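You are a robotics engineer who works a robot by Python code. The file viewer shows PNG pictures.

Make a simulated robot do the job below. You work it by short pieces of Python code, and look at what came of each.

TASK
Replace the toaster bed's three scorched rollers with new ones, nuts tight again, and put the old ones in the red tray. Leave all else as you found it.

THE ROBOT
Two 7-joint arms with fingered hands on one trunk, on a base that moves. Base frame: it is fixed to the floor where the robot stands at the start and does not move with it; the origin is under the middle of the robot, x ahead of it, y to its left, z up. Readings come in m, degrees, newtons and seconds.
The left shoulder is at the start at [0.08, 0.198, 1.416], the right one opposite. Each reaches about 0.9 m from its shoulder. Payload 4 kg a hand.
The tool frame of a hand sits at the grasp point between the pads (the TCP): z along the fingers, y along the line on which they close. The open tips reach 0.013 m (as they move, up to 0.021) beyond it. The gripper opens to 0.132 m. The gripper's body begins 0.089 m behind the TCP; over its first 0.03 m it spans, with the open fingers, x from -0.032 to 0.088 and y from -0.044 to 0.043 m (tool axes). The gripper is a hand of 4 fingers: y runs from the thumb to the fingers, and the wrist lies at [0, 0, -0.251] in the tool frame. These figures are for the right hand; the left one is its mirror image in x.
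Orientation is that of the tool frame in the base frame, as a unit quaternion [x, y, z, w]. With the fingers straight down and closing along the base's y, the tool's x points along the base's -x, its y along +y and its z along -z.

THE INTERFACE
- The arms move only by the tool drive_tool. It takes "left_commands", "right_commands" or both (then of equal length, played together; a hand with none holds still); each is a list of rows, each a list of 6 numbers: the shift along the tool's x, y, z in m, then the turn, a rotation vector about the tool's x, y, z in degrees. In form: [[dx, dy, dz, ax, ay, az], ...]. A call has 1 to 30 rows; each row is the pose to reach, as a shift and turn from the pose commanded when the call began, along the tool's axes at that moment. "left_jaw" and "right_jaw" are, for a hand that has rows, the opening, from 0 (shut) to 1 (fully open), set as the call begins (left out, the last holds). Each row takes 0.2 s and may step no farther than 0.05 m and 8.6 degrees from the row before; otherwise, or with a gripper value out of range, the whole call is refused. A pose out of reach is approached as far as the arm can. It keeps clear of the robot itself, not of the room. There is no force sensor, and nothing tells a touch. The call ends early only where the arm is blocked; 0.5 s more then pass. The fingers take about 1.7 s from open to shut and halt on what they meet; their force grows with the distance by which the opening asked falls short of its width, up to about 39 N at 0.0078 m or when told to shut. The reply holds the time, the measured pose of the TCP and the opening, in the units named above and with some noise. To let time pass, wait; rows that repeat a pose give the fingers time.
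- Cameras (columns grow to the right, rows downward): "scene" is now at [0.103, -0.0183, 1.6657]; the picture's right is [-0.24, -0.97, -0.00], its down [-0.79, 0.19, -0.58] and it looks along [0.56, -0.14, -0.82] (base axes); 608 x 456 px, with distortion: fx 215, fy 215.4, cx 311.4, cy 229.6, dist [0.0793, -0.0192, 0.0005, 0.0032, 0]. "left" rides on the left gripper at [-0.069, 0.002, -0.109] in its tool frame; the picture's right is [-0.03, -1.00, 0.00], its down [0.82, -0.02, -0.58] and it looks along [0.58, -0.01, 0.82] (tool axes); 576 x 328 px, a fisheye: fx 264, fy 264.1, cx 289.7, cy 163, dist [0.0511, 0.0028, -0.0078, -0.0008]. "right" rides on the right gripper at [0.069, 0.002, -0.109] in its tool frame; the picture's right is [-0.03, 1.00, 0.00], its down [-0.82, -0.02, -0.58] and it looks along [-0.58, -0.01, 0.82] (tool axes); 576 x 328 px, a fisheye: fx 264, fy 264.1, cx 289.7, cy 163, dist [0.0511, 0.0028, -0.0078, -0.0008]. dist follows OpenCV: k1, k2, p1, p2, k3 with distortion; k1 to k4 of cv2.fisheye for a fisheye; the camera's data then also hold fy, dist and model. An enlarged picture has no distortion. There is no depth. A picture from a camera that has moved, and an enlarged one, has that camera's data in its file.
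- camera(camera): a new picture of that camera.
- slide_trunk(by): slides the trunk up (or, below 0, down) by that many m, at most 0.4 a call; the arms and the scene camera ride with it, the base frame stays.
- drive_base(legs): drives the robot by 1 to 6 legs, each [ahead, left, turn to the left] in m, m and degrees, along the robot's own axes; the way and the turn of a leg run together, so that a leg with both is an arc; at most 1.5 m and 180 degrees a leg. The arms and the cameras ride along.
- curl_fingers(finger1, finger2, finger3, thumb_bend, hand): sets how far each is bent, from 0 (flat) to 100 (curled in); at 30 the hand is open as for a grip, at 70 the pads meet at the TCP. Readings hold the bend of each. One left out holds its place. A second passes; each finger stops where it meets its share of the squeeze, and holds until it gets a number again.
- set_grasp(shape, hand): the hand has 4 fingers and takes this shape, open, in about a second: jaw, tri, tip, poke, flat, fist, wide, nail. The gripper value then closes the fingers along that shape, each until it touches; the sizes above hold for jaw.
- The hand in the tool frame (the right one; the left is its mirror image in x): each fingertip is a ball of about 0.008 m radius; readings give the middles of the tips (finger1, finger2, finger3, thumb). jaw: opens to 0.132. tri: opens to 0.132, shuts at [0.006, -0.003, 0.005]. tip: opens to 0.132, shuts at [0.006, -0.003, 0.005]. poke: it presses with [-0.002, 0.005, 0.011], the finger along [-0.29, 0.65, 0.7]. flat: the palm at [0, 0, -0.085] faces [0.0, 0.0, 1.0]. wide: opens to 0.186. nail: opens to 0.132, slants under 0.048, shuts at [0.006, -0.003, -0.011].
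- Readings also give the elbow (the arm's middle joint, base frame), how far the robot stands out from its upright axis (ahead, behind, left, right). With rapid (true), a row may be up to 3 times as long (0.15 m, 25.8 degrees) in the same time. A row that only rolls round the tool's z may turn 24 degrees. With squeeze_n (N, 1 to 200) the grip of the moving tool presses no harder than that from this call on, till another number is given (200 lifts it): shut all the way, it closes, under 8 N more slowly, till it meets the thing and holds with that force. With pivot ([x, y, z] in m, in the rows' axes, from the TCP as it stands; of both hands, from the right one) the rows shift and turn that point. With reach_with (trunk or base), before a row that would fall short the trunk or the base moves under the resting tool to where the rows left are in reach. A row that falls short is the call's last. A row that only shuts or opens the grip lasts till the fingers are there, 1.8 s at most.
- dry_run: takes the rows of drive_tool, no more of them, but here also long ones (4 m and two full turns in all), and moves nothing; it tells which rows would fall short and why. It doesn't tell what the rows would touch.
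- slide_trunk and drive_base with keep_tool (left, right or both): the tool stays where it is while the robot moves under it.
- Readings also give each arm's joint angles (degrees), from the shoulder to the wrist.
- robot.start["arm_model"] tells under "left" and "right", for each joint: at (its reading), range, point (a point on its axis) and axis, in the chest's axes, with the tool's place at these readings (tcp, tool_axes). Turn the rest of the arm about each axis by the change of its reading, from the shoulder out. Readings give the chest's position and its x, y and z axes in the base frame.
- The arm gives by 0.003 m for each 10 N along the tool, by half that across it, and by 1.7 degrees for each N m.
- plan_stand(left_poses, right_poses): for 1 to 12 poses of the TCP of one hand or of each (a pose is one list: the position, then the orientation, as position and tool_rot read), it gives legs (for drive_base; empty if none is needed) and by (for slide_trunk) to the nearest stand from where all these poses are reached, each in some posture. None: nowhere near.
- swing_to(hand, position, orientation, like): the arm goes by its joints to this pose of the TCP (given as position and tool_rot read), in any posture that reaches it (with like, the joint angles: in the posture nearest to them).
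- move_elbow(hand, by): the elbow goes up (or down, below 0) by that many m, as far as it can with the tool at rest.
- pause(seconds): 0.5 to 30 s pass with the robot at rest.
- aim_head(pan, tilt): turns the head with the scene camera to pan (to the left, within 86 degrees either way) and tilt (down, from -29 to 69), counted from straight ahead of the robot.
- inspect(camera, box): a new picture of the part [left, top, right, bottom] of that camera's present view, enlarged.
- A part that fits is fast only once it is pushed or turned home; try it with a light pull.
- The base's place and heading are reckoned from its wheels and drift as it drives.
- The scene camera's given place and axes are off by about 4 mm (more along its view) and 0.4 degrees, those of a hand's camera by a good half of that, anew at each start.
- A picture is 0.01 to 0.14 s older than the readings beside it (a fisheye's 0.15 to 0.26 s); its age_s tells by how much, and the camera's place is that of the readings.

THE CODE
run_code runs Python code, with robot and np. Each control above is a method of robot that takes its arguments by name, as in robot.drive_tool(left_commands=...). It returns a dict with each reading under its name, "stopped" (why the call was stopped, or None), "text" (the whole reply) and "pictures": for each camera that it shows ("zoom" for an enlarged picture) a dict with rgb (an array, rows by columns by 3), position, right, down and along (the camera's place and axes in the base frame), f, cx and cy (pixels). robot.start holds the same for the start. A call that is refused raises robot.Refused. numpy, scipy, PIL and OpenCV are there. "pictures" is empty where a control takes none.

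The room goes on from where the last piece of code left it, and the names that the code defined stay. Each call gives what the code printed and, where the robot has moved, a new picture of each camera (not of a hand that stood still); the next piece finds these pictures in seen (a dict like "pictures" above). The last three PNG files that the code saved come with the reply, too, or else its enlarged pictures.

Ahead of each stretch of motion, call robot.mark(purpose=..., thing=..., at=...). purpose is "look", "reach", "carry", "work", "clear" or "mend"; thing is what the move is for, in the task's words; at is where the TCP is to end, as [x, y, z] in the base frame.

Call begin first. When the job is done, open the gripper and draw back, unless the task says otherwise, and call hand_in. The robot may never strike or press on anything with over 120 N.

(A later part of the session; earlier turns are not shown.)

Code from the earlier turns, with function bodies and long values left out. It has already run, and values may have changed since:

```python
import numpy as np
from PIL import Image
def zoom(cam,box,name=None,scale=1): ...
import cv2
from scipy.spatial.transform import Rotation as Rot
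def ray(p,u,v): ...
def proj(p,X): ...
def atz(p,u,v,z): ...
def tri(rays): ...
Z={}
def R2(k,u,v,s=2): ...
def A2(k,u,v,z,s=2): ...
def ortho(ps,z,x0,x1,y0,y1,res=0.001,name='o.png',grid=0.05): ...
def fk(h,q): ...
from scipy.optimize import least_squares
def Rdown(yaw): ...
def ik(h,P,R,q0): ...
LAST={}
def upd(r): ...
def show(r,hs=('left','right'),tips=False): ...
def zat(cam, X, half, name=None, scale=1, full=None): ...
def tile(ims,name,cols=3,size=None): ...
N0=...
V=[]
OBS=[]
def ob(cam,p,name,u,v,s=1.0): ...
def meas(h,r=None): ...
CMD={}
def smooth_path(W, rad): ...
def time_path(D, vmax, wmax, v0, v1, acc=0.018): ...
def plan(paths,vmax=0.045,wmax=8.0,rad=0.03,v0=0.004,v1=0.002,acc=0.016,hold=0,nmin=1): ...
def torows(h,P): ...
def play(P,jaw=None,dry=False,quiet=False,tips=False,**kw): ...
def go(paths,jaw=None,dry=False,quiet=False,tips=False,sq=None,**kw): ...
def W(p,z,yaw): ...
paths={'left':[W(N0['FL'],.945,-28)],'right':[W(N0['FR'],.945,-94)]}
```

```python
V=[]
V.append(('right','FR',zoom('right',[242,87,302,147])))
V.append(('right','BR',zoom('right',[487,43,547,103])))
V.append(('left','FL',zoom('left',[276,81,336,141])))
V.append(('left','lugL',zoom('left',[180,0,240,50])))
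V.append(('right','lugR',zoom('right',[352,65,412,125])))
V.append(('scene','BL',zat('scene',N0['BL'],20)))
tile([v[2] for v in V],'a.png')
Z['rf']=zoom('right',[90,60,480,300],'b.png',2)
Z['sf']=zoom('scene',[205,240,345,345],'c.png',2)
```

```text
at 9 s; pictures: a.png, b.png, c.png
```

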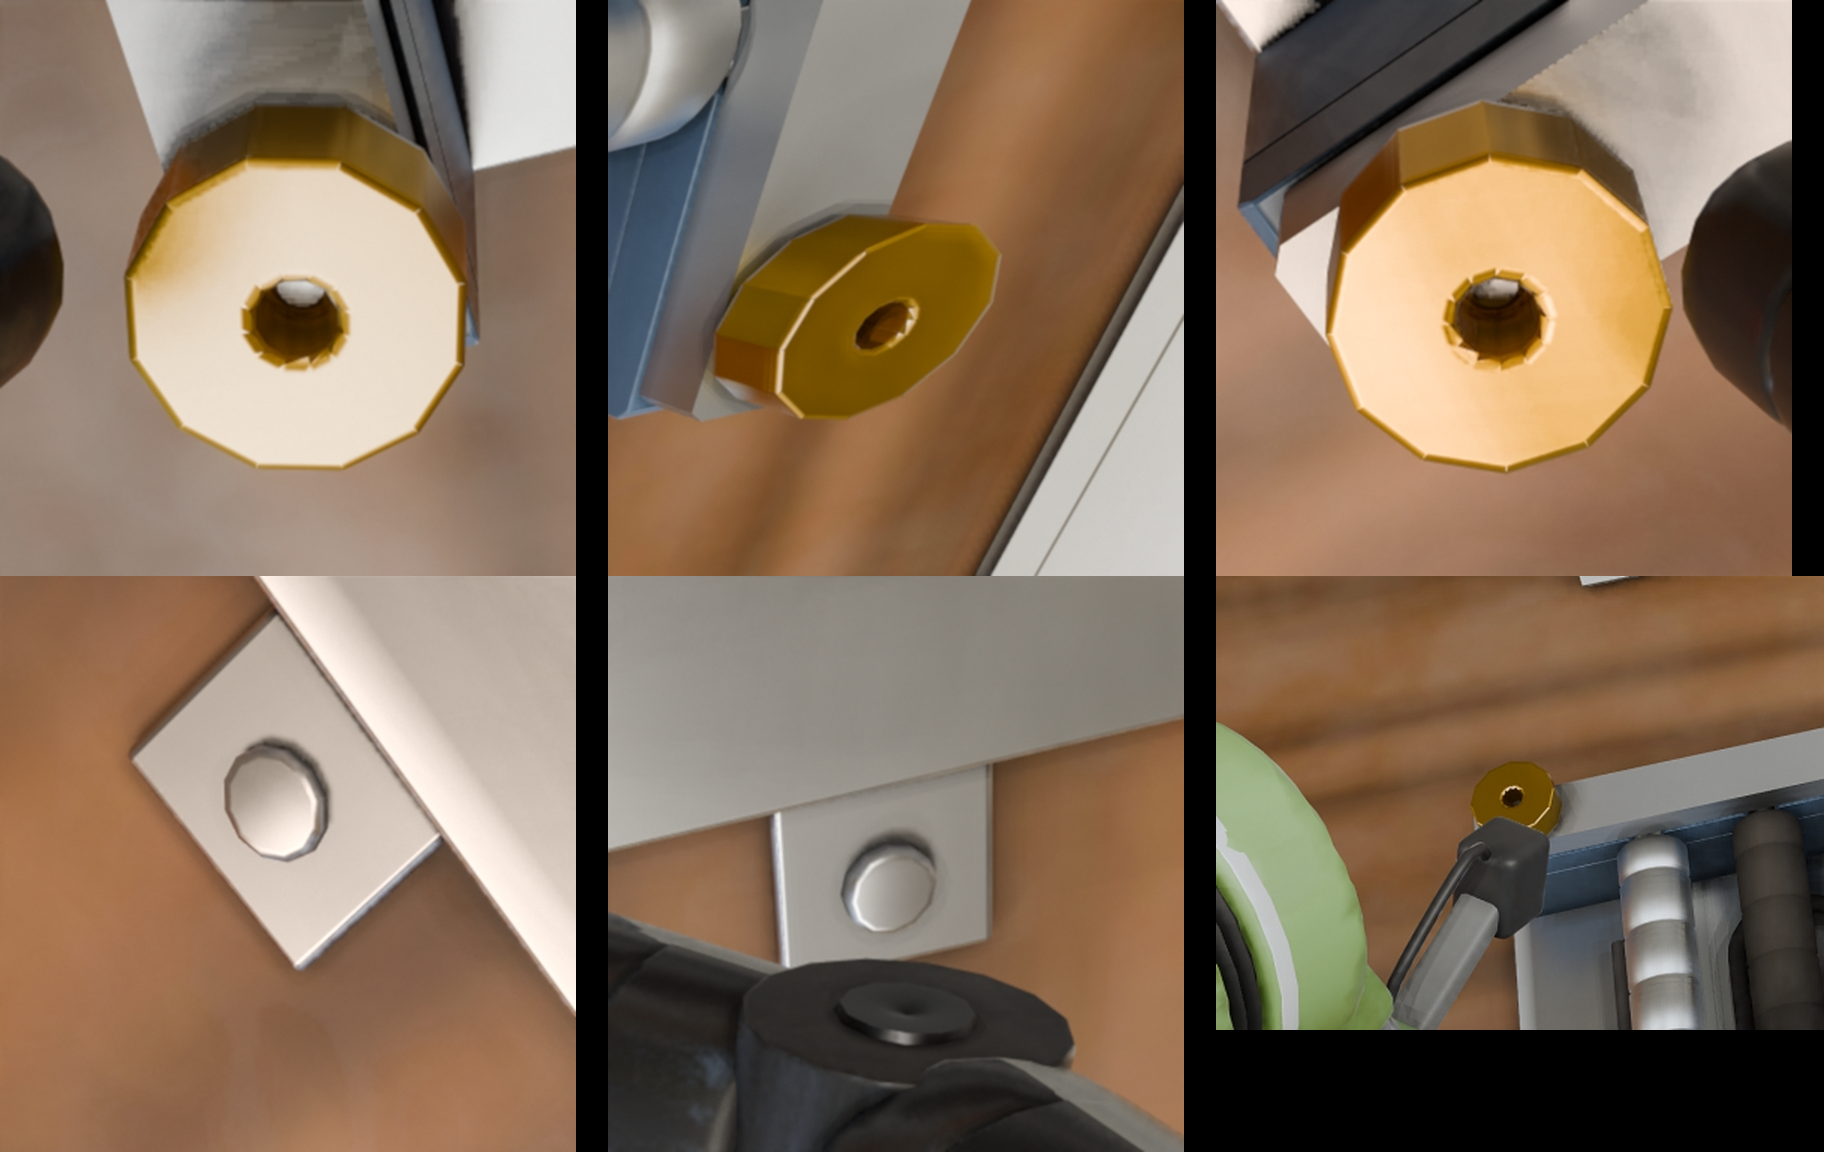

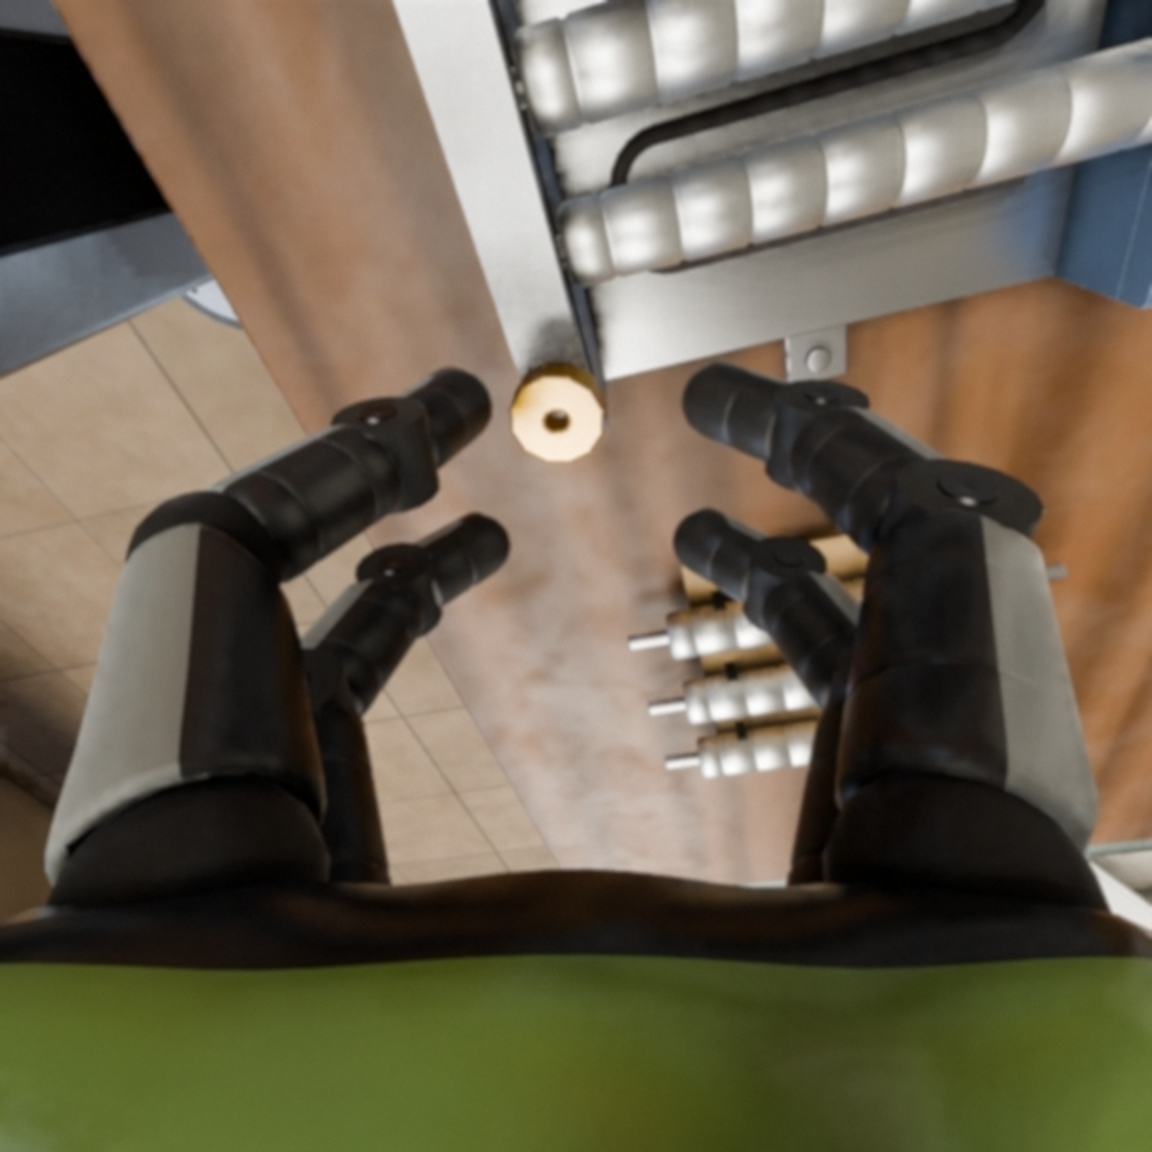

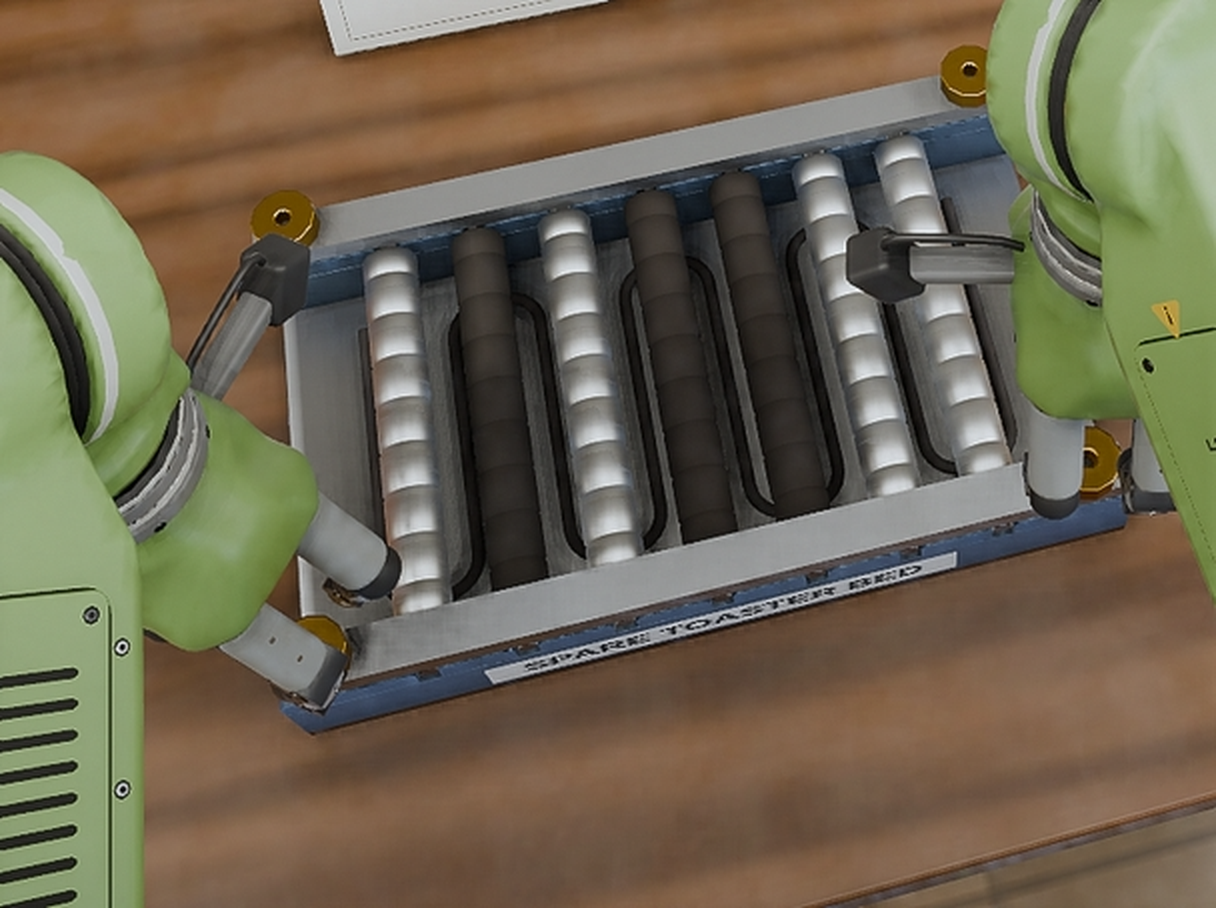

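```python
for (cam,n,p),uv in zip(V,[(296,323),(888-608,325),(1499-1216,320),(271,804-576),(888-608,888-576),(1513-1216,797-576)]): ob(cam,p,n,*uv)
def o2(cam,k,name,u,v,s=2,sig=1.0):
    ob(cam,Z[k],name,(u+.5)/s-.5,(v+.5)/s-.5,sig)
o2('scene','sf','BR',969,70)
T=[]
for h in ('right','left'):
    p,y,R=meas(h); full=robot.camera(camera=h)['pictures'][h]
    tips=np.array(LAST[h+'_fingertips']); Xw=R.apply(tips)+p
    z=zat(h,Xw.mean(0),80,full=full); im=cv2.resize(z['rgb'],None,fx=2,fy=2,interpolation=cv2.INTER_CUBIC)
    for X in Xw:
        d=X-z['position'];L=np.linalg.norm(d);d/=L;a=np.cross(d,[0,0,1]);a/=np.linalg.norm(a);b=np.cross(d,a)
        t=np.linspace(0,2*np.pi,40);C=X+0.008*(np.outer(np.cos(t),a)+np.outer(np.sin(t),b))
        for u,v in proj(z,C): cv2.circle(im,(int(round(2*u+.5)),int(round(2*v+.5))),1,(0,255,0),-1)
    T.append((z,Xw,im))
Image.fromarray(T[0][2]).save('a.png');Image.fromarray(T[1][2]).save('b.png')
```

```text
at 9 s; pictures: a.png, b.png
```

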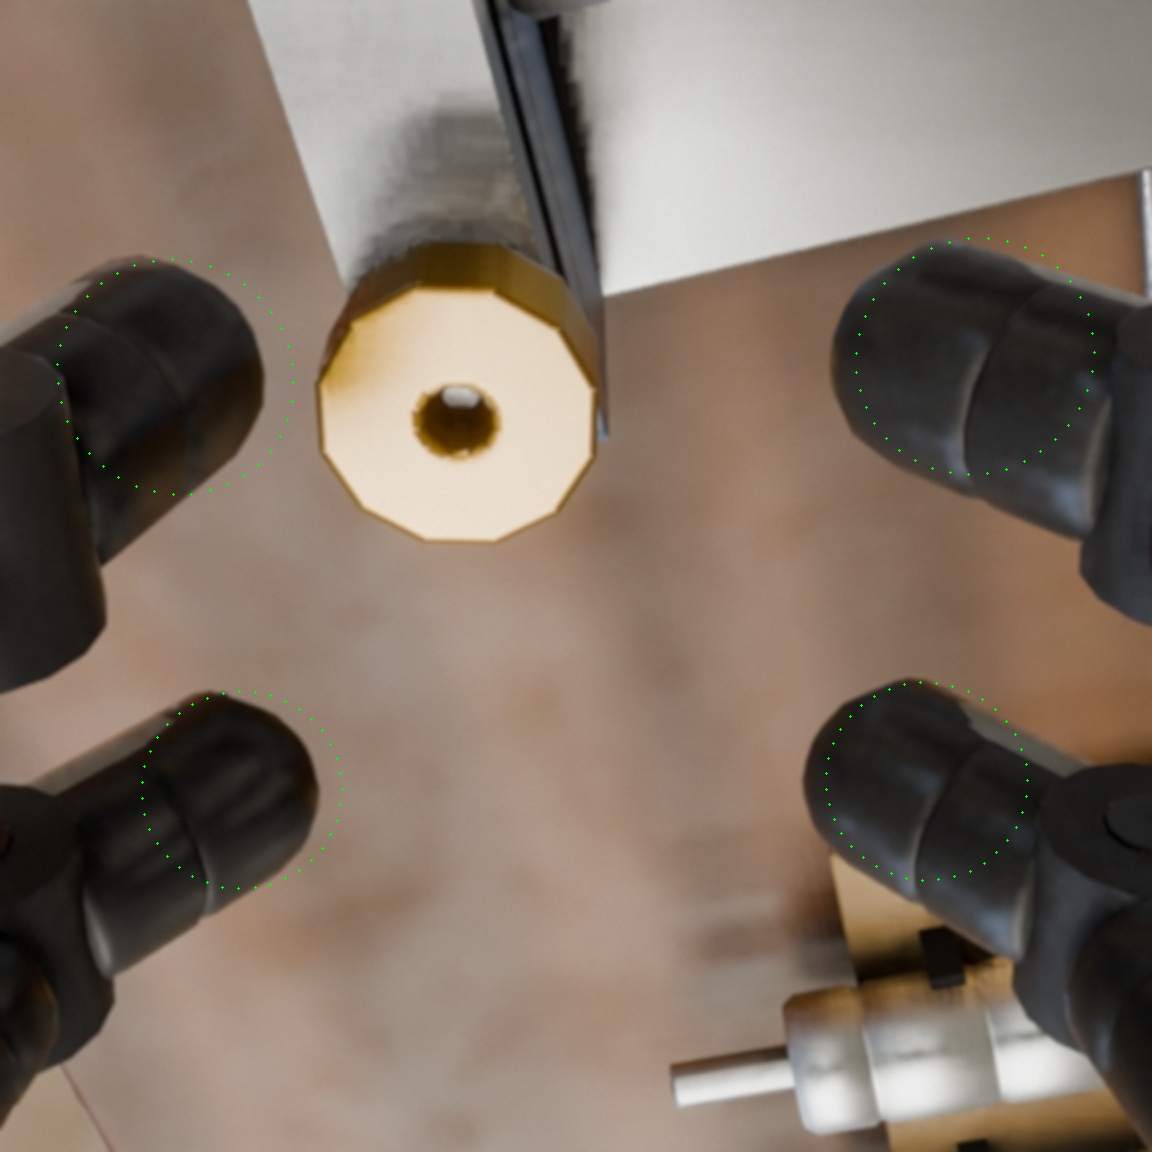

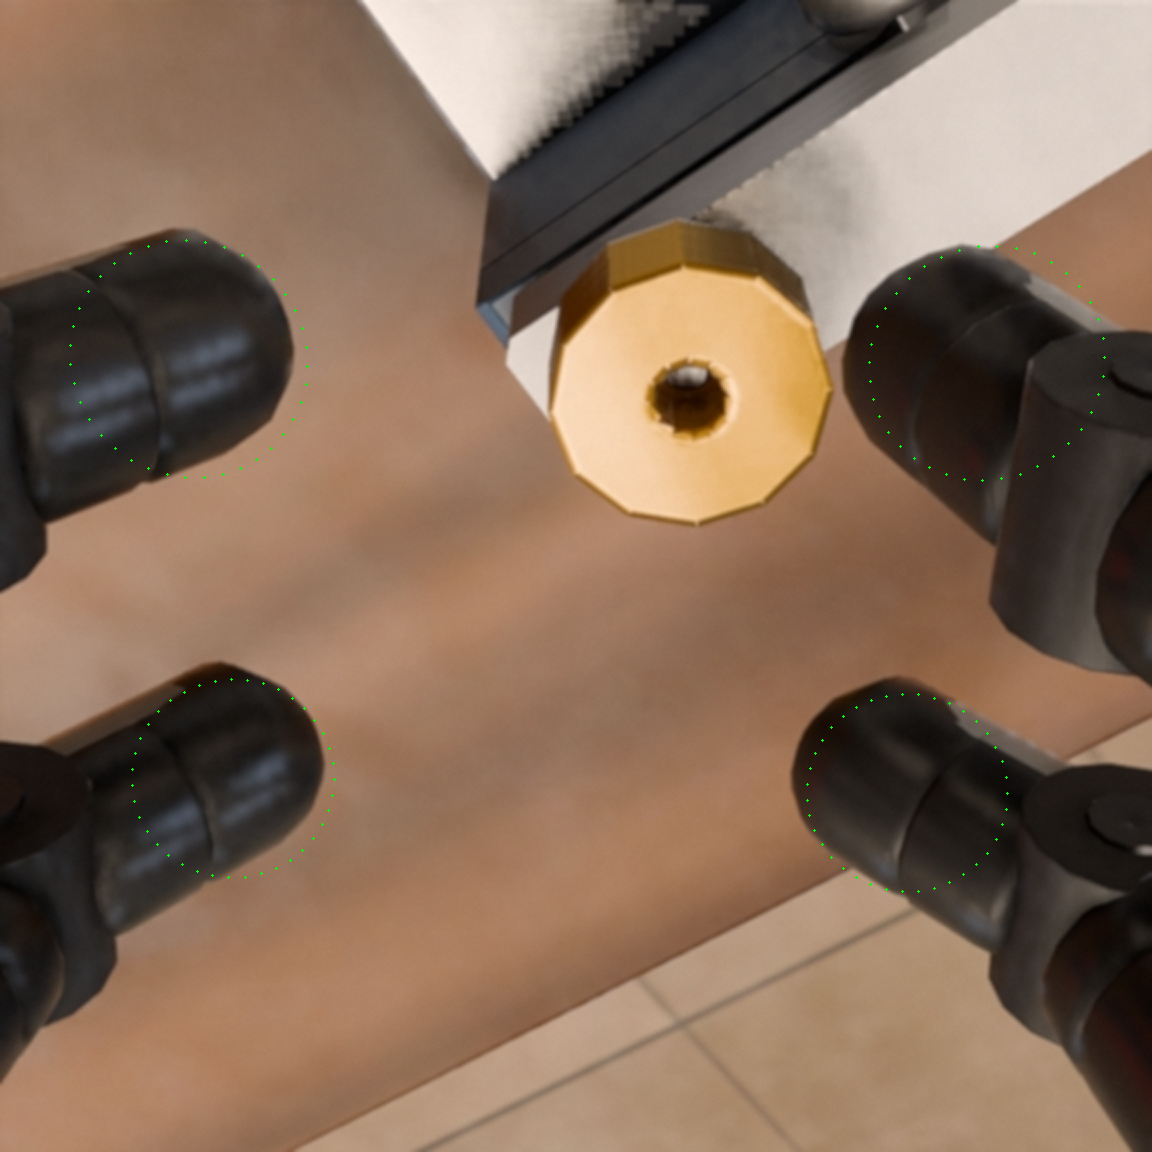

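```python
TIPOBS=[]
for (z,Xw,im),h,uvs in zip(T,('right','left'),([(146,373),(951,361),(219,791),(904,779)],[(175,348),(961,364),(224,761),(893,776)])):
    p,y,R=meas(h); w=LAST[h+'_gripper_width']/2+0.008
    nom=[R.apply([sx*.018,sy*w,.005])+p for sx in(1,-1) for sy in (1,-1)]
    for u,v in uvs:
        uv=np.array([(u+.5)/2-.5,(v+.5)/2-.5]); X=min(nom,key=lambda X:np.linalg.norm(proj(z,X)[0]-uv))
        TIPOBS.append(dict(cam=h,p={k:x for k,x in z.items() if k!='rgb'},X=X,uv=uv))
CAL={c:np.zeros(6) for c in('scene','left','right')}
def corr(p,c,e=None):
    B=np.stack([p['right'],p['down'],p['along']],1).astype(float)
    U,_,Vt=np.linalg.svd(B);B=U@Vt
    pos=np.array(p['position'])+B@c[:3]; B2=B@Rot.from_rotvec(c[3:6]).as_matrix()
    if e is not None:
        pos=pos+e[:3];B2=Rot.from_rotvec(e[3:]).as_matrix()@B2
    q=dict(p);q.update(position=pos,right=B2[:,0],down=B2[:,1],along=B2[:,2]);return q
def C(cam,p): return corr(p,CAL[cam])
PTS={k:v.copy() for k,v in N0.items()}
RECT=['FL','FR','BL','BR']
def ba(verbose=True):
    names=sorted({o['name'] for o in OBS}); keys=sorted({(o['cam'],o['t']) for o in OBS})
    for n in names:
        if n not in PTS:
            o=[o for o in OBS if o['name']==n][0]; PTS[n]=atz(o['p'],*o['uv'],0.82)
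    cams=['scene','left','right']
    x0=np.r_[np.concatenate([CAL[c] for c in cams]),np.concatenate([PTS[n] for n in names]),np.zeros(6*len(keys))]
    def un(x):
        cal={c:x[6*i:6*i+6] for i,c in enumerate(cams)};pts={n:x[18+3*i:21+3*i] for i,n in enumerate(names)}
        o=18+3*len(names);es={k:x[o+6*i:o+6*i+6] for i,k in enumerate(keys)};return cal,pts,es
    def perp(q,uv,X):
        o,d=ray(q,*uv);v=X-o;return v-d*(v@d)
    def f(x):
        cal,pts,es=un(x);r=[]
        for o in OBS:
            q=corr(o['p'],cal[o['cam']],es[(o['cam'],o['t'])]);L=np.linalg.norm(pts[o['name']]-q['position'])
            r.append(perp(q,o['uv'],pts[o['name']])/(o['s']*np.hypot(0.00015,L/q['f']*1.0)))
        for o in TIPOBS: r.append(perp(corr(o['p'],cal[o['cam']]),o['uv'],o['X'])/0.0005)
        for c in cams: r.append(cal[c]/(np.r_[.004,.004,.006,[.007]*3] if c=='scene' else np.r_[.0025,.0025,.0035,[.004]*3]))
        for k in keys: r.append(es[k]/np.r_[[.0005]*3,[.0012]*3])
        for n in names: r.append((pts[n]-PTS[n])/1.0)
        if all(n in pts for n in RECT):
            a,b,c,d=[pts[n] for n in RECT]
            r.append((a-b-c+d)/.0002);r.append([(a[2]-b[2])/.0003,(a[2]-c[2])/.0003,((a-b)@(c-a))/.32/.0002])
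            if 'lugL' in pts and 'lugR' in pts:
                r.append(((pts['lugL']+pts['lugR'])/2-(a+d)/2)[:2]/.0003);r.append([(pts['lugL'][2]-pts['lugR'][2])/.0003,(pts['lugL']-pts['lugR'])@(c-a)/.19/.0003])
        return np.concatenate([np.ravel(a) for a in r])
    s=least_squares(f,x0,x_scale=1e-3,loss='soft_l1',f_scale=2.5)
    cal,pts,es=un(s.x);CAL.update(cal);PTS.update(pts)
    cov=np.linalg.pinv(s.jac.T@s.jac);sd=np.sqrt(np.diag(cov))
    if verbose:
        print('cost',s.cost,'n',len(OBS))
        for c in cams: print(c,np.round(cal[c][:3]*1000,1),np.round(np.degrees(cal[c][3:]),2))
        for i,n in enumerate(names): print(n,pts[n],'sd mm',np.round(sd[18+3*i:21+3*i]*1000,1))
        print('res',[(o['cam'][0],o['name'],round(float(np.linalg.norm(perp(corr(o['p'],cal[o['cam']]),o['uv'],pts[o['name']])))*1000,1)) for o in OBS])
    return s
s=ba()
a,b,c,d=[PTS[n] for n in RECT];print(np.linalg.norm(a-b),np.linalg.norm(a-c),np.degrees(np.arctan2(*(c-a)[[1,0]])))
```

```text
cost 8.904304641474884 n 14
scene [ 2.3  0.8 -0.8] [-0.4   0.26 -0.13]
left [ 0.8  1.8 -2.5] [ 0.13 -0.    0.03]
right [ 1.3  0.6 -0.1] [ 0.17  0.23 -0.06]
BL [0.7543 0.0087 0.8984] sd mm [0.8 0.8 1. ]
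BR [ 0.7995 -0.3041  0.8984] sd mm [0.7 0.6 1. ]
FL [ 0.5666 -0.0185  0.8985] sd mm [0.7 0.6 0.9]
FR [ 0.6118 -0.3314  0.8986] sd mm [0.4 0.5 0.9]
lugL [0.6555 0.0274 0.8236] sd mm [0.7 1.  2.1]
lugR [ 0.7104 -0.35    0.8236] sd mm [0.7 0.9 2. ]
res [('r', 'FR', 0.8), ('r', 'BR', 0.6), ('s', 'FR', 0.1), ('s', 'BR', 0.3), ('s', 'BL', 0.3), ('l', 'BL', 0.4), ('l', 'BR', 0.7), ('r', 'FR', 0.9), ('r', 'BR', 0.8), ('l', 'FL', 0.4), ('l', 'lugL', 0.3), ('r', 'lugR', 0.9), ('s', 'BL', 0.1), ('s', 'BR', 0.8)]
0.3161171166100983 0.18968794678723022 8.262886675998542
at 9 s; pictures: none, as the robot has not moved
```

```python
q=C('right',V[0][2])
vs=np.array([atz(q,u,v,PTS['FR'][2]) for u,v in [(126,278),(131,357),(181,428),(258,467),(344,468),(418,433),(464,362),(465,283),(420,209),(340,159),(247,157),(167,205)]])
cc=vs.mean(0);print(cc,np.linalg.norm(vs-cc,axis=1),np.round(np.degrees(np.arctan2(*(vs-cc)[:,[1,0]].T))))
for h in (0.012,0.014,0.016,0.018): print(h,proj(q,vs[9]-[0,0,h]),proj(q,vs[10]-[0,0,h]))
q=C('left',V[2][2])
vl=np.array([atz(q,u-1216,v,PTS['FL'][2]) for u,v in [(1328,333),(1358,408),(1424,459),(1506,472),(1589,447),(1650,387),(1671,307),(1646,228),(1580,170),(1490,154),(1403,186),(1344,252)]])
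cc=vl.mean(0);print(cc,np.linalg.norm(vl-cc,axis=1),np.round(np.degrees(np.arctan2(*(vl-cc)[:,[1,0]].T))))
p,y,R=meas('right');q=C('right',Z['rf'])
def tl(u,v):
    o,d=ray(q,(u+.5)/2-.5,(v+.5)/2-.5);return R.inv().apply(o-p),R.inv().apply(d)
def atx(u,v,x):
    o,d=tl(u,v);return o+d*(x-o[0])/d[0]
o1,d1=tl(820,393);o2_,d2=tl(790,548);print('DIP',tri([(o1,d1),(o2_+[.036,0,0],d2)]))
o1,d1=tl(372,410);o2_,d2=tl(390,562);print('DIP-',tri([(o1,d1),(o2_+[.036,0,0],d2)]))
print('PIP',atx(967,487,0.029),atx(967,487,0.031))
```

```text
[ 0.6113 -0.332   0.8986] [0.0137 0.0138 0.0138 0.0138 0.0138 0.0139 0.0137 0.0137 0.0136 0.0139 0.014  0.0137] [ 159. -172. -141. -111.  -81.  -52.  -21.    8.   38.   69.   98.  129.]
0.012 [[345.4124 102.0582]] [[257.7131 100.1398]]
0.014 [[346.2551  93.1923]] [[259.3811  91.287 ]]
0.016 [[347.0821  84.4916]] [[261.018   82.5992]]
0.018 [[347.8938  75.9514]] [[262.6247  74.0717]]
[ 0.5667 -0.0182  0.8985] [0.0136 0.0135 0.0136 0.0136 0.0137 0.0137 0.0136 0.0135 0.0136 0.0136 0.0135 0.0135] [  68.   98.  129.  158. -172. -141. -112.  -82.  -51.  -21.    8.   38.]
DIP (array([ 0.025 ,  0.0434, -0.0069]), [0.00022547037205422596, 0.00022547037205422556])
DIP- (array([ 0.0236, -0.0421, -0.0074]), [0.0021832834877142005, 0.0021832834877141866])
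PIP [ 0.029   0.0489 -0.0459] [ 0.031   0.0466 -0.0491]
at 9 s; pictures: none, as the robot has not moved
```

```python
def vert(q,top,bot,ztop,s=1):
    f=lambda uv:((uv[0]+.5)/s-.5,(uv[1]+.5)/s-.5)
    X=atz(q,*f(top),ztop);o,d=ray(q,*f(bot))
    t=((X-o)[:2]@d[:2])/(d[:2]@d[:2]);Y=o+t*d
    return X,Y[2],np.linalg.norm((Y-X)[:2])
q=C('right',Z['r3']);zt=PTS['BR'][2]
for a,b in [((503,555),(471,475)),((559,562),(527,484)),((433,569),(400,487)),((377,598),(343,516))]: print('nut',vert(q,a,b,zt,1.5))
print('bar',vert(q,(306,474),(275,399),zt-0.012,1.5), vert(q,(287,489),(256,414),zt-0.012,1.5))
print('wall',vert(q,(232,384),(207,324),zt-0.024,1.5),vert(q,(232,384),(138,158),zt-0.024,1.5))
Z['t1']=zoom('right',[440,20,560,110],'a.png',2)
Z['t2']=zoom('left',[240,0,420,130],'b.png',2)
```

```text
nut (array([ 0.7893, -0.3065,  0.8984]), np.float64(0.8871233184054729), np.float64(0.0006555288265739993))
nut (array([ 0.7897, -0.3002,  0.8984]), np.float64(0.8874671191166629), np.float64(0.0007109341160942285))
nut (array([ 0.7922, -0.3131,  0.8984]), np.float64(0.8867154298464441), np.float64(0.0004271660229822427))
nut (array([ 0.7971, -0.3174,  0.8984]), np.float64(0.88660257412664), np.float64(0.00012066788740529309))
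bar (array([ 0.7915, -0.3234,  0.8864]), np.float64(0.8748033365482958), np.float64(6.754587118031816e-05)) (array([ 0.7939, -0.3247,  0.8864]), np.float64(0.8747895387631895), np.float64(1.1010044260476773e-05))
wall (array([ 0.7901, -0.3286,  0.8744]), np.float64(0.8644733931167292), np.float64(6.097938771707024e-05)) (array([ 0.7901, -0.3286,  0.8744]), np.float64(0.8340276827291111), np.float64(0.0002295772212173275))
at 9 s; pictures: a.png, b.png
```

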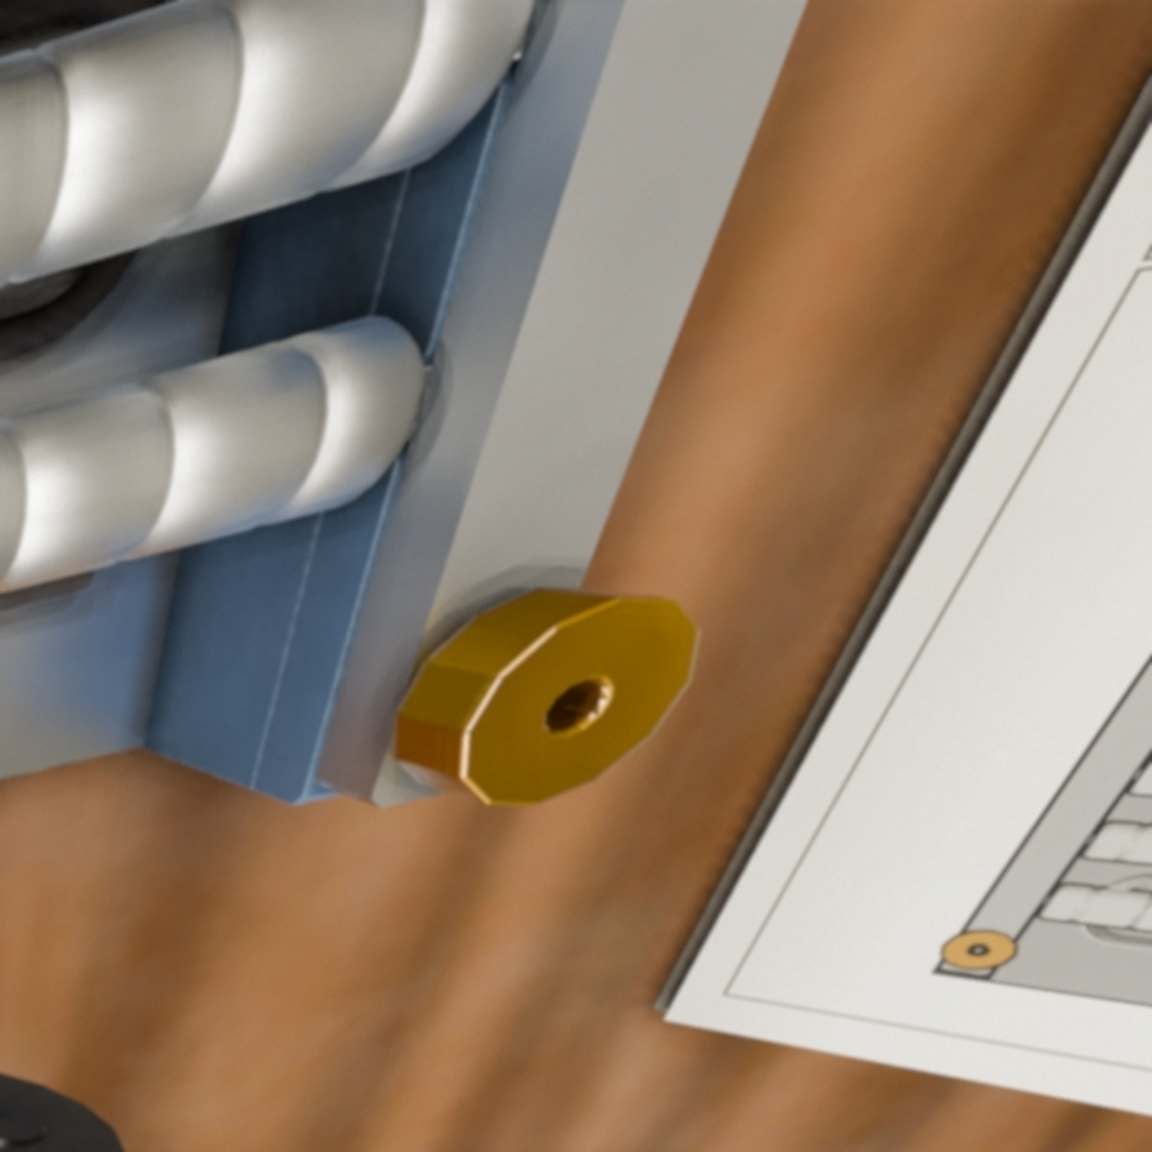

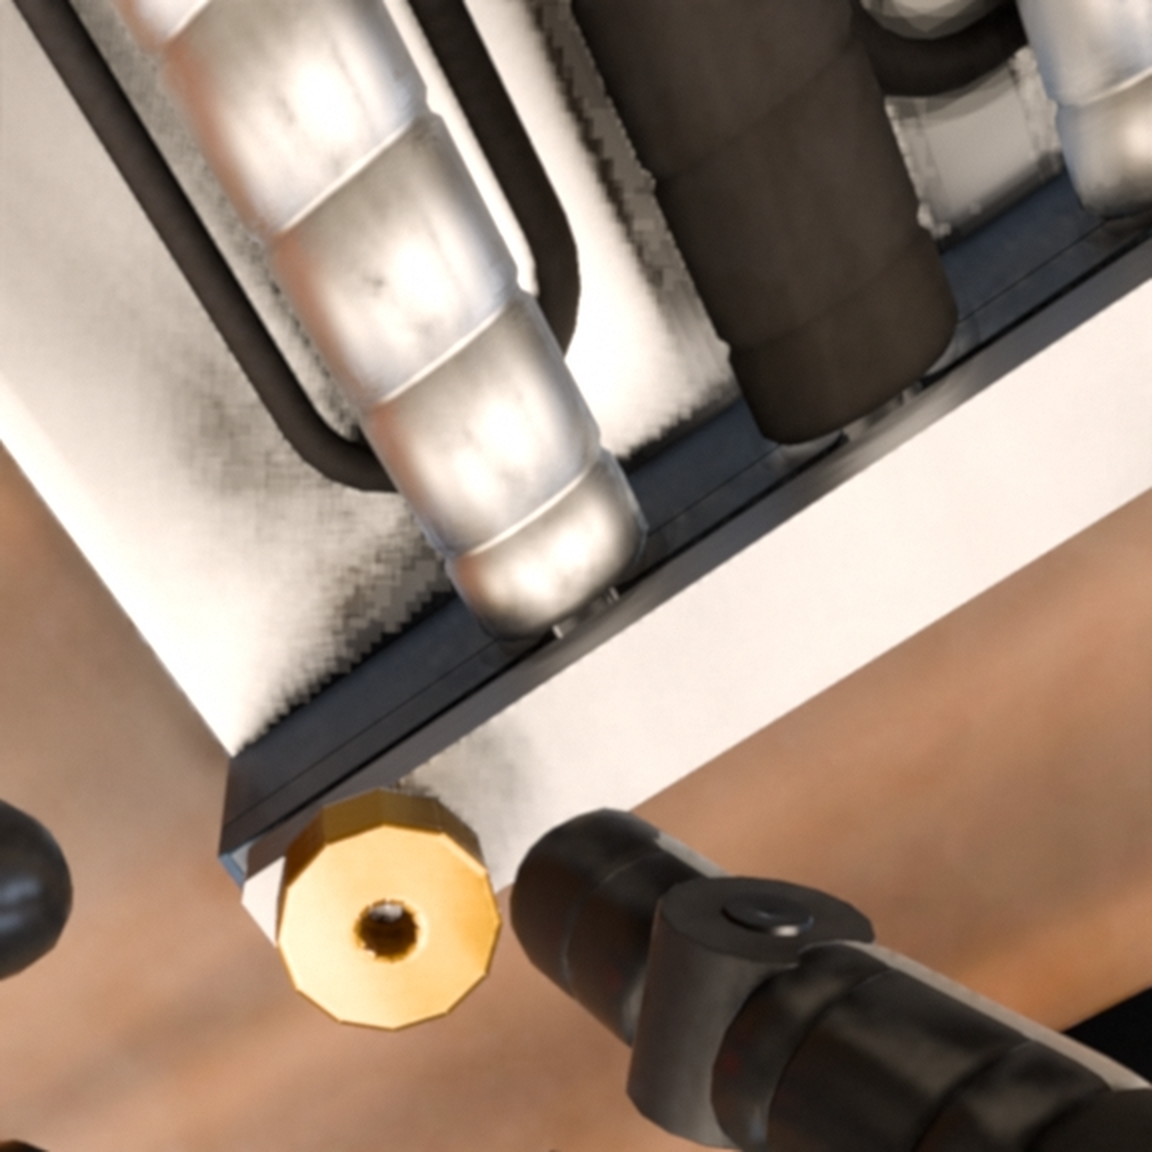

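```python
def sync(*hs):
    for h in hs or ('left','right'):
        p,y,_=meas(h); y0=CMD[h]['yaw']; CMD[h]=dict(p=p.copy(),yaw=y0)
sync()
ZN=0.9007
robot.mark(purpose='reach',thing='front nuts',at=[float(PTS['FR'][0]),float(PTS['FR'][1]),ZN])
paths={'left':[W(PTS['FL'],.92,-7),W(PTS['FL'],ZN,-7)],'right':[W(PTS['FR'],.92,-97),W(PTS['FR'],ZN,-97)]}
r=go(paths,jaw={'left':0.16,'right':0.16},tips=True,vmax=0.02,rad=0.008,acc=0.006)
def handz(h,half=75,name=None,scale=1):
    p,y,R=meas(h); return zat(h,p-[0,0,0.004],half,name,scale)
V=[handz('left'),handz('right')];tile(V,'a.png')
```

```text
left p [ 0.5667 -0.0188  0.9038] yaw -6.9 tilt(0.10,-0.24) w 0.0215 j [-7.4, -42.2, 52.0, 91.2, 135.8, 125.8, -141.8] | err mm [ 0.1 -0.3  3.1] yaw 0.12
    tips [[-0.0185, 0.018, 0.0048], [0.0181, 0.0183, 0.0045], [0.0179, -0.0185, 0.005], [-0.0179, -0.0184, 0.0044]] bend [64.0, 64.0, 64.0, 63.0]
right p [ 0.612  -0.3311  0.8999] yaw -96.7 tilt(-0.24,0.10) w 0.0209 j [-9.9, -20.4, 14.5, 114.9, 126.0, 140.4, 150.6] | err mm [ 0.2  0.3 -0.8] yaw 0.27
    tips [[0.0177, 0.0179, 0.0048], [-0.0184, 0.0172, 0.0053], [-0.0189, -0.0179, 0.0047], [0.0175, -0.0193, 0.0051]] bend [64.0, 64.0, 64.0, 64.0]
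t 10.1 chest [0.2575, -0.2272, 1.415]
at 10 s; pictures: scene, right, left, a.png
```

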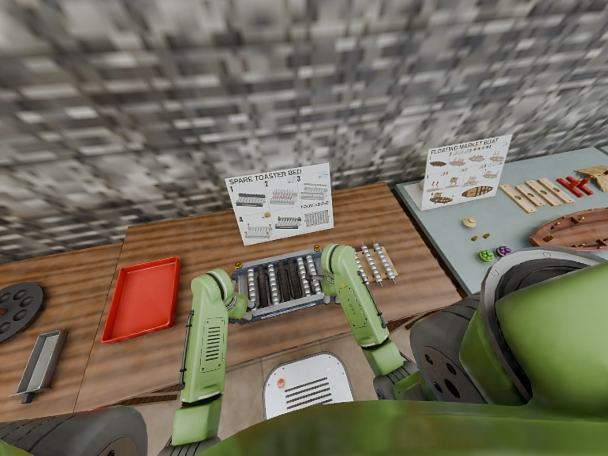

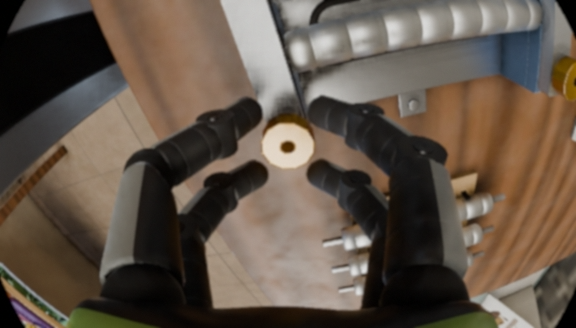

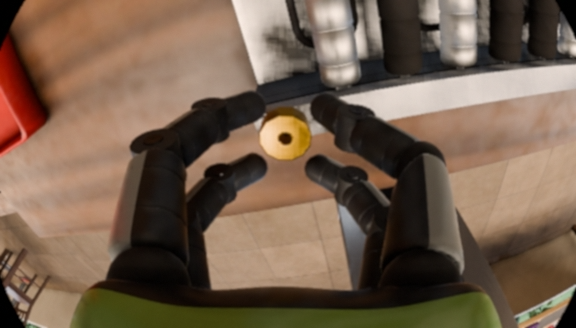

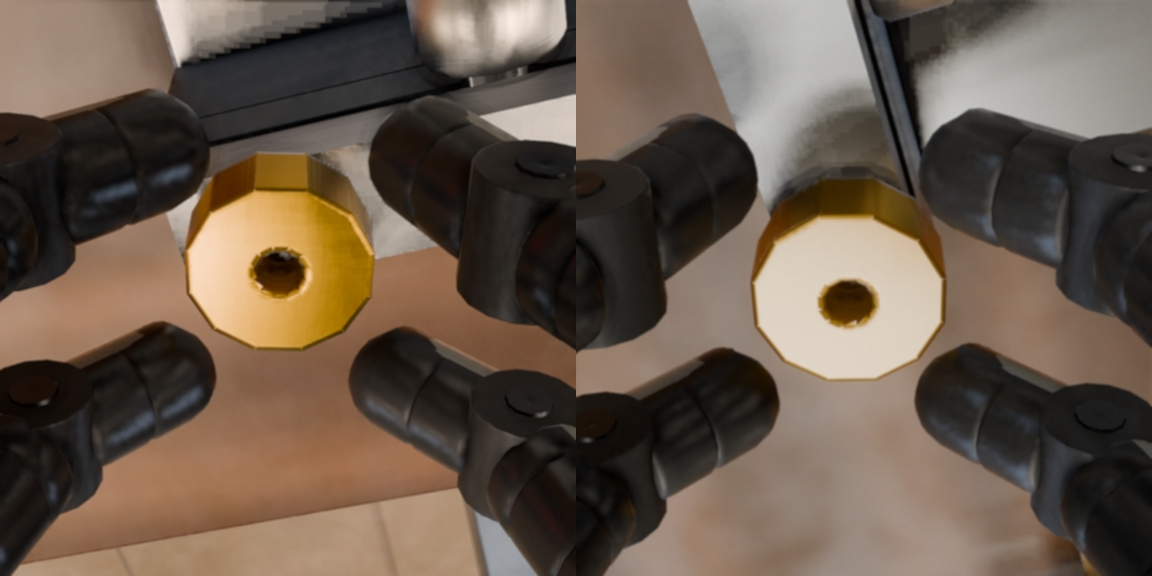

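```python
from scipy.optimize import minimize
from scipy.ndimage import map_coordinates, gaussian_filter
RN=0.0137
def nutpts(x,n=7,R=None):
    a=x[3]+np.arange(13)*np.pi/6
    v=np.stack([x[0]+(R or RN)*np.cos(a),x[1]+(R or RN)*np.sin(a),np.full(13,x[2])],1)
    t=(np.arange(n)+.5)/n
    return (v[:-1,None]*(1-t)[None,:,None]+v[1:,None]*t[None,:,None]).reshape(-1,3),v
def fitnut(cam,z,X0,dz=0.004,dxy=0.004,draw=True):
    q=C(cam,z);lab=cv2.cvtColor(z['rgb'],cv2.COLOR_RGB2LAB).astype(float)
    def grads(s):
        return [(gaussian_filter(lab[...,k],s,order=(0,1)),gaussian_filter(lab[...,k],s,order=(1,0))) for k in(0,2)]
    def score(x,G):
        P,v=nutpts(x);uv=proj(q,P);vv=proj(q,v);t=np.repeat(np.diff(vv,axis=0),7,0);n=np.stack([t[:,1],-t[:,0]],1);n/=np.linalg.norm(n,axis=1)[:,None]
        s=0
        for (gx,gy),w in zip(G,(1,2.5)):
            s=s+w*np.abs(map_coordinates(gx,uv.T[::-1],order=1)*n[:,0]+map_coordinates(gy,uv.T[::-1],order=1)*n[:,1])
        return -np.mean(np.sqrt(s+.01))
    G=grads(3.0);d=np.array(X0)-q['position'];d=d/abs(d[2]);cand=[]
    rng=np.random.default_rng(0)
    for i in range(2500):
        x=np.r_[X0+d*rng.uniform(-dz,dz)+np.r_[rng.uniform(-dxy,dxy,2),0],rng.uniform(0,np.pi/6)];cand.append((score(x,G),x))
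    cand.sort(key=lambda c:c[0]);G2=grads(1.3);best=None;sc=np.array([.001,.001,.001,.1])
    for s0,x in cand[:6]:
        for g in (G,G2):
            r=minimize(lambda y:score(x+y*sc,g),np.zeros(4),method='Nelder-Mead',options=dict(initial_simplex=np.r_[np.zeros((1,4)),np.eye(4)*.4],xatol=.01,fatol=1e-4));x=x+r.x*sc
        if best is None or r.fun<best[0]: best=(r.fun,x)
    x=best[1];im=z['rgb'].copy()
    for u,v in proj(q,nutpts(x)[1]): cv2.circle(im,(int(round(u)),int(round(v))),2,(255,0,0),-1)
    uv=proj(q,x[:3])[0];cv2.circle(im,(int(round(uv[0])),int(round(uv[1]))),2,(0,255,0),-1)
    return x,uv,im
def nutcheck(hs=('left','right'),guess=None,name='a.png',pics=None,add=None,**kw):
    ims=[];out={}
    for i,h in enumerate(hs):
        p,y,R=meas(h);z=pics[i] if pics else handz(h)
        X0=guess[h] if guess else p+[0,0,-0.002]
        x,uv,im=fitnut(h,z,np.array(X0),**kw);ims.append(im);t=R.inv().apply(x[:3]-p)
        ang=np.degrees(x[3])%30
        print(h,'nut top world',x[:3],'in tool mm',np.round(t*1000,1),'ang world %.1f rel tool %.1f'%(ang,(np.degrees(x[3])-y)%30))
        out[h]=dict(X=x[:3],t=t,ang=ang,uv=uv,z=z,p=p,yaw=y)
        if add: ob(h,z,add[h],*uv)
    tile(ims,name);return out
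o=nutcheck(guess={'left':PTS['FL'],'right':PTS['FR']},pics=V,add={'left':'FL','right':'FR'})
```

```text
left nut top world [ 0.5645 -0.0178  0.8923] in tool mm [ 2.3  0.8 11.5] ang world 8.4 rel tool 15.3
right nut top world [ 0.6116 -0.3341  0.8936] in tool mm [-3.  -0.   6.3] ang world 8.6 rel tool 15.4
at 10 s; pictures: a.png
```

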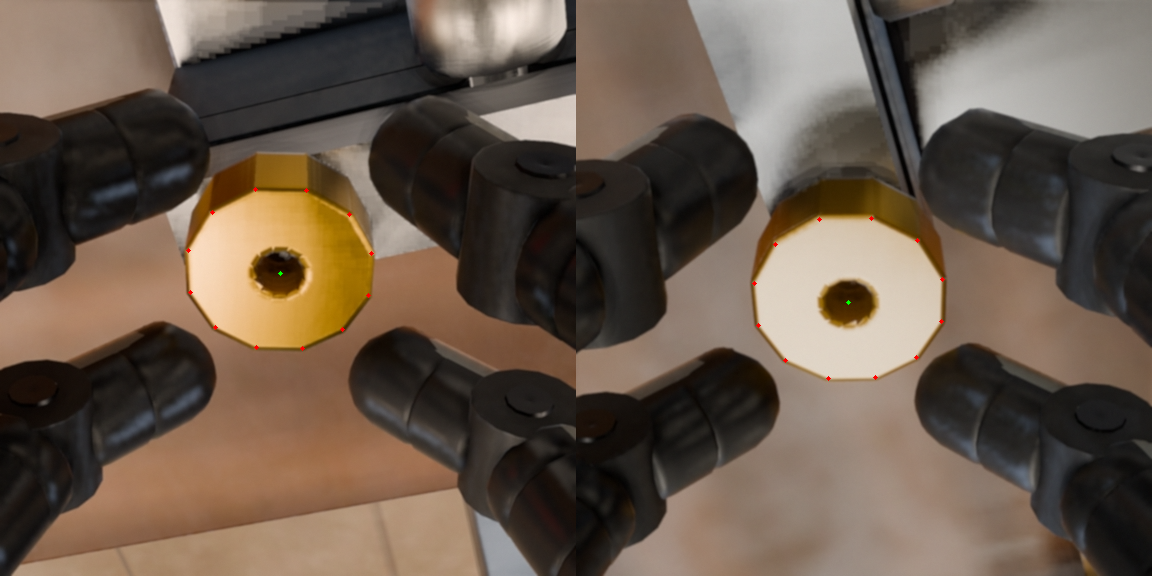

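```python
s=ba()
for h,n in(('left','FL'),('right','FR')):
    p,y,R=meas(h);X=atz(C(h,o[h]['z']),*o[h]['uv'],PTS[n][2]);print(h,X,np.round(R.inv().apply(X-p)*1000,1))
```

```text
cost 10.484821118422587 n 16
scene [ 2.3  0.9 -0.7] [-0.39  0.28 -0.09]
left [ 0.8  1.9 -2.4] [ 0.16 -0.02  0.03]
right [1.3 0.6 0. ] [ 0.18  0.21 -0.03]
BL [0.7548 0.0088 0.898 ] sd mm [0.7 0.6 0.9]
BR [ 0.7998 -0.3042  0.8981] sd mm [0.7 0.5 0.9]
FL [ 0.567  -0.0183  0.8982] sd mm [0.6 0.5 0.9]
FR [ 0.612  -0.3313  0.8983] sd mm [0.4 0.5 0.8]
lugL [0.656  0.0277 0.8232] sd mm [0.7 0.9 2. ]
lugR [ 0.7106 -0.35    0.8232] sd mm [0.6 0.9 2. ]
res [('r', 'FR', 0.8), ('r', 'BR', 0.7), ('s', 'FR', 0.1), ('s', 'BR', 0.3), ('s', 'BL', 0.3), ('l', 'BL', 0.6), ('l', 'BR', 0.8), ('r', 'FR', 1.2), ('r', 'BR', 0.9), ('l', 'FL', 0.4), ('l', 'lugL', 0.5), ('r', 'lugR', 1.1), ('s', 'BL', 0.1), ('s', 'BR', 0.8), ('l', 'FL', 0.7), ('r', 'FR', 0.1)]
left [ 0.5678 -0.0182  0.8982] [-1.   0.8  5.6]
right [ 0.612  -0.3312  0.8983] [-0.1  0.1  1.6]
at 10 s; pictures: none, as the robot has not moved
```

```python
def rel(h,d=(0,0,0),dy=0): return list(CMD[h]['p']+np.array(d,float))+[CMD[h]['yaw']+dy]
def grip(jaw,sq=None,tips=True,n=1,quiet=False):
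    P={h:np.array([rel(h)]*n) for h in jaw}
    return play(P,jaw,tips=tips,quiet=quiet,**({'squeeze_n':sq} if sq else {}))
r=go({'left':[rel('left',(0.0006,0.0003,-0.0032))]},vmax=0.004)
r=grip({'left':0,'right':0},sq=25)
V=[handz('left'),handz('right')];tile(V,'a.png')
```

```text
left p [ 0.5669 -0.0181  0.8979] yaw -6.9 tilt(-0.01,-0.23) w 0.0215 j [-7.3, -41.8, 51.4, 90.9, 136.3, 125.2, -141.5] | err mm [-0.3  0.1  0.4] yaw 0.12
t 10.6 chest [0.2576, -0.2272, 1.415]
left p [ 0.5661 -0.0179  0.8978] yaw -6.8 tilt(-0.01,-0.23) w 0.0000 j [-7.3, -41.8, 51.2, 90.9, 136.3, 124.9, -141.3] | err mm [-1.1  0.3  0.3] yaw 0.23
    tips [[-0.0178, 0.005, 0.006], [0.0177, 0.0028, 0.0043], [0.0176, -0.0045, 0.0038], [-0.0181, -0.004, 0.0026]] bend [71.0, 72.0, 71.0, 72.0]
right p [ 0.612  -0.3308  0.8996] yaw -96.7 tilt(-0.15,0.17) w 0.0002 j [-9.8, -20.3, 14.4, 114.9, 126.2, 140.1, 150.7] | err mm [ 0.2  0.6 -1.1] yaw 0.27
    tips [[0.0178, 0.006, 0.0036], [-0.0179, 0.0028, 0.0015], [-0.0184, -0.0036, 0.0041], [0.0208, -0.0001, 0.0008]] bend [71.0, 73.0, 72.0, 75.0]
t 12.5 chest [0.2579, -0.2272, 1.415]
at 13 s; pictures: scene, right, left, a.png
```

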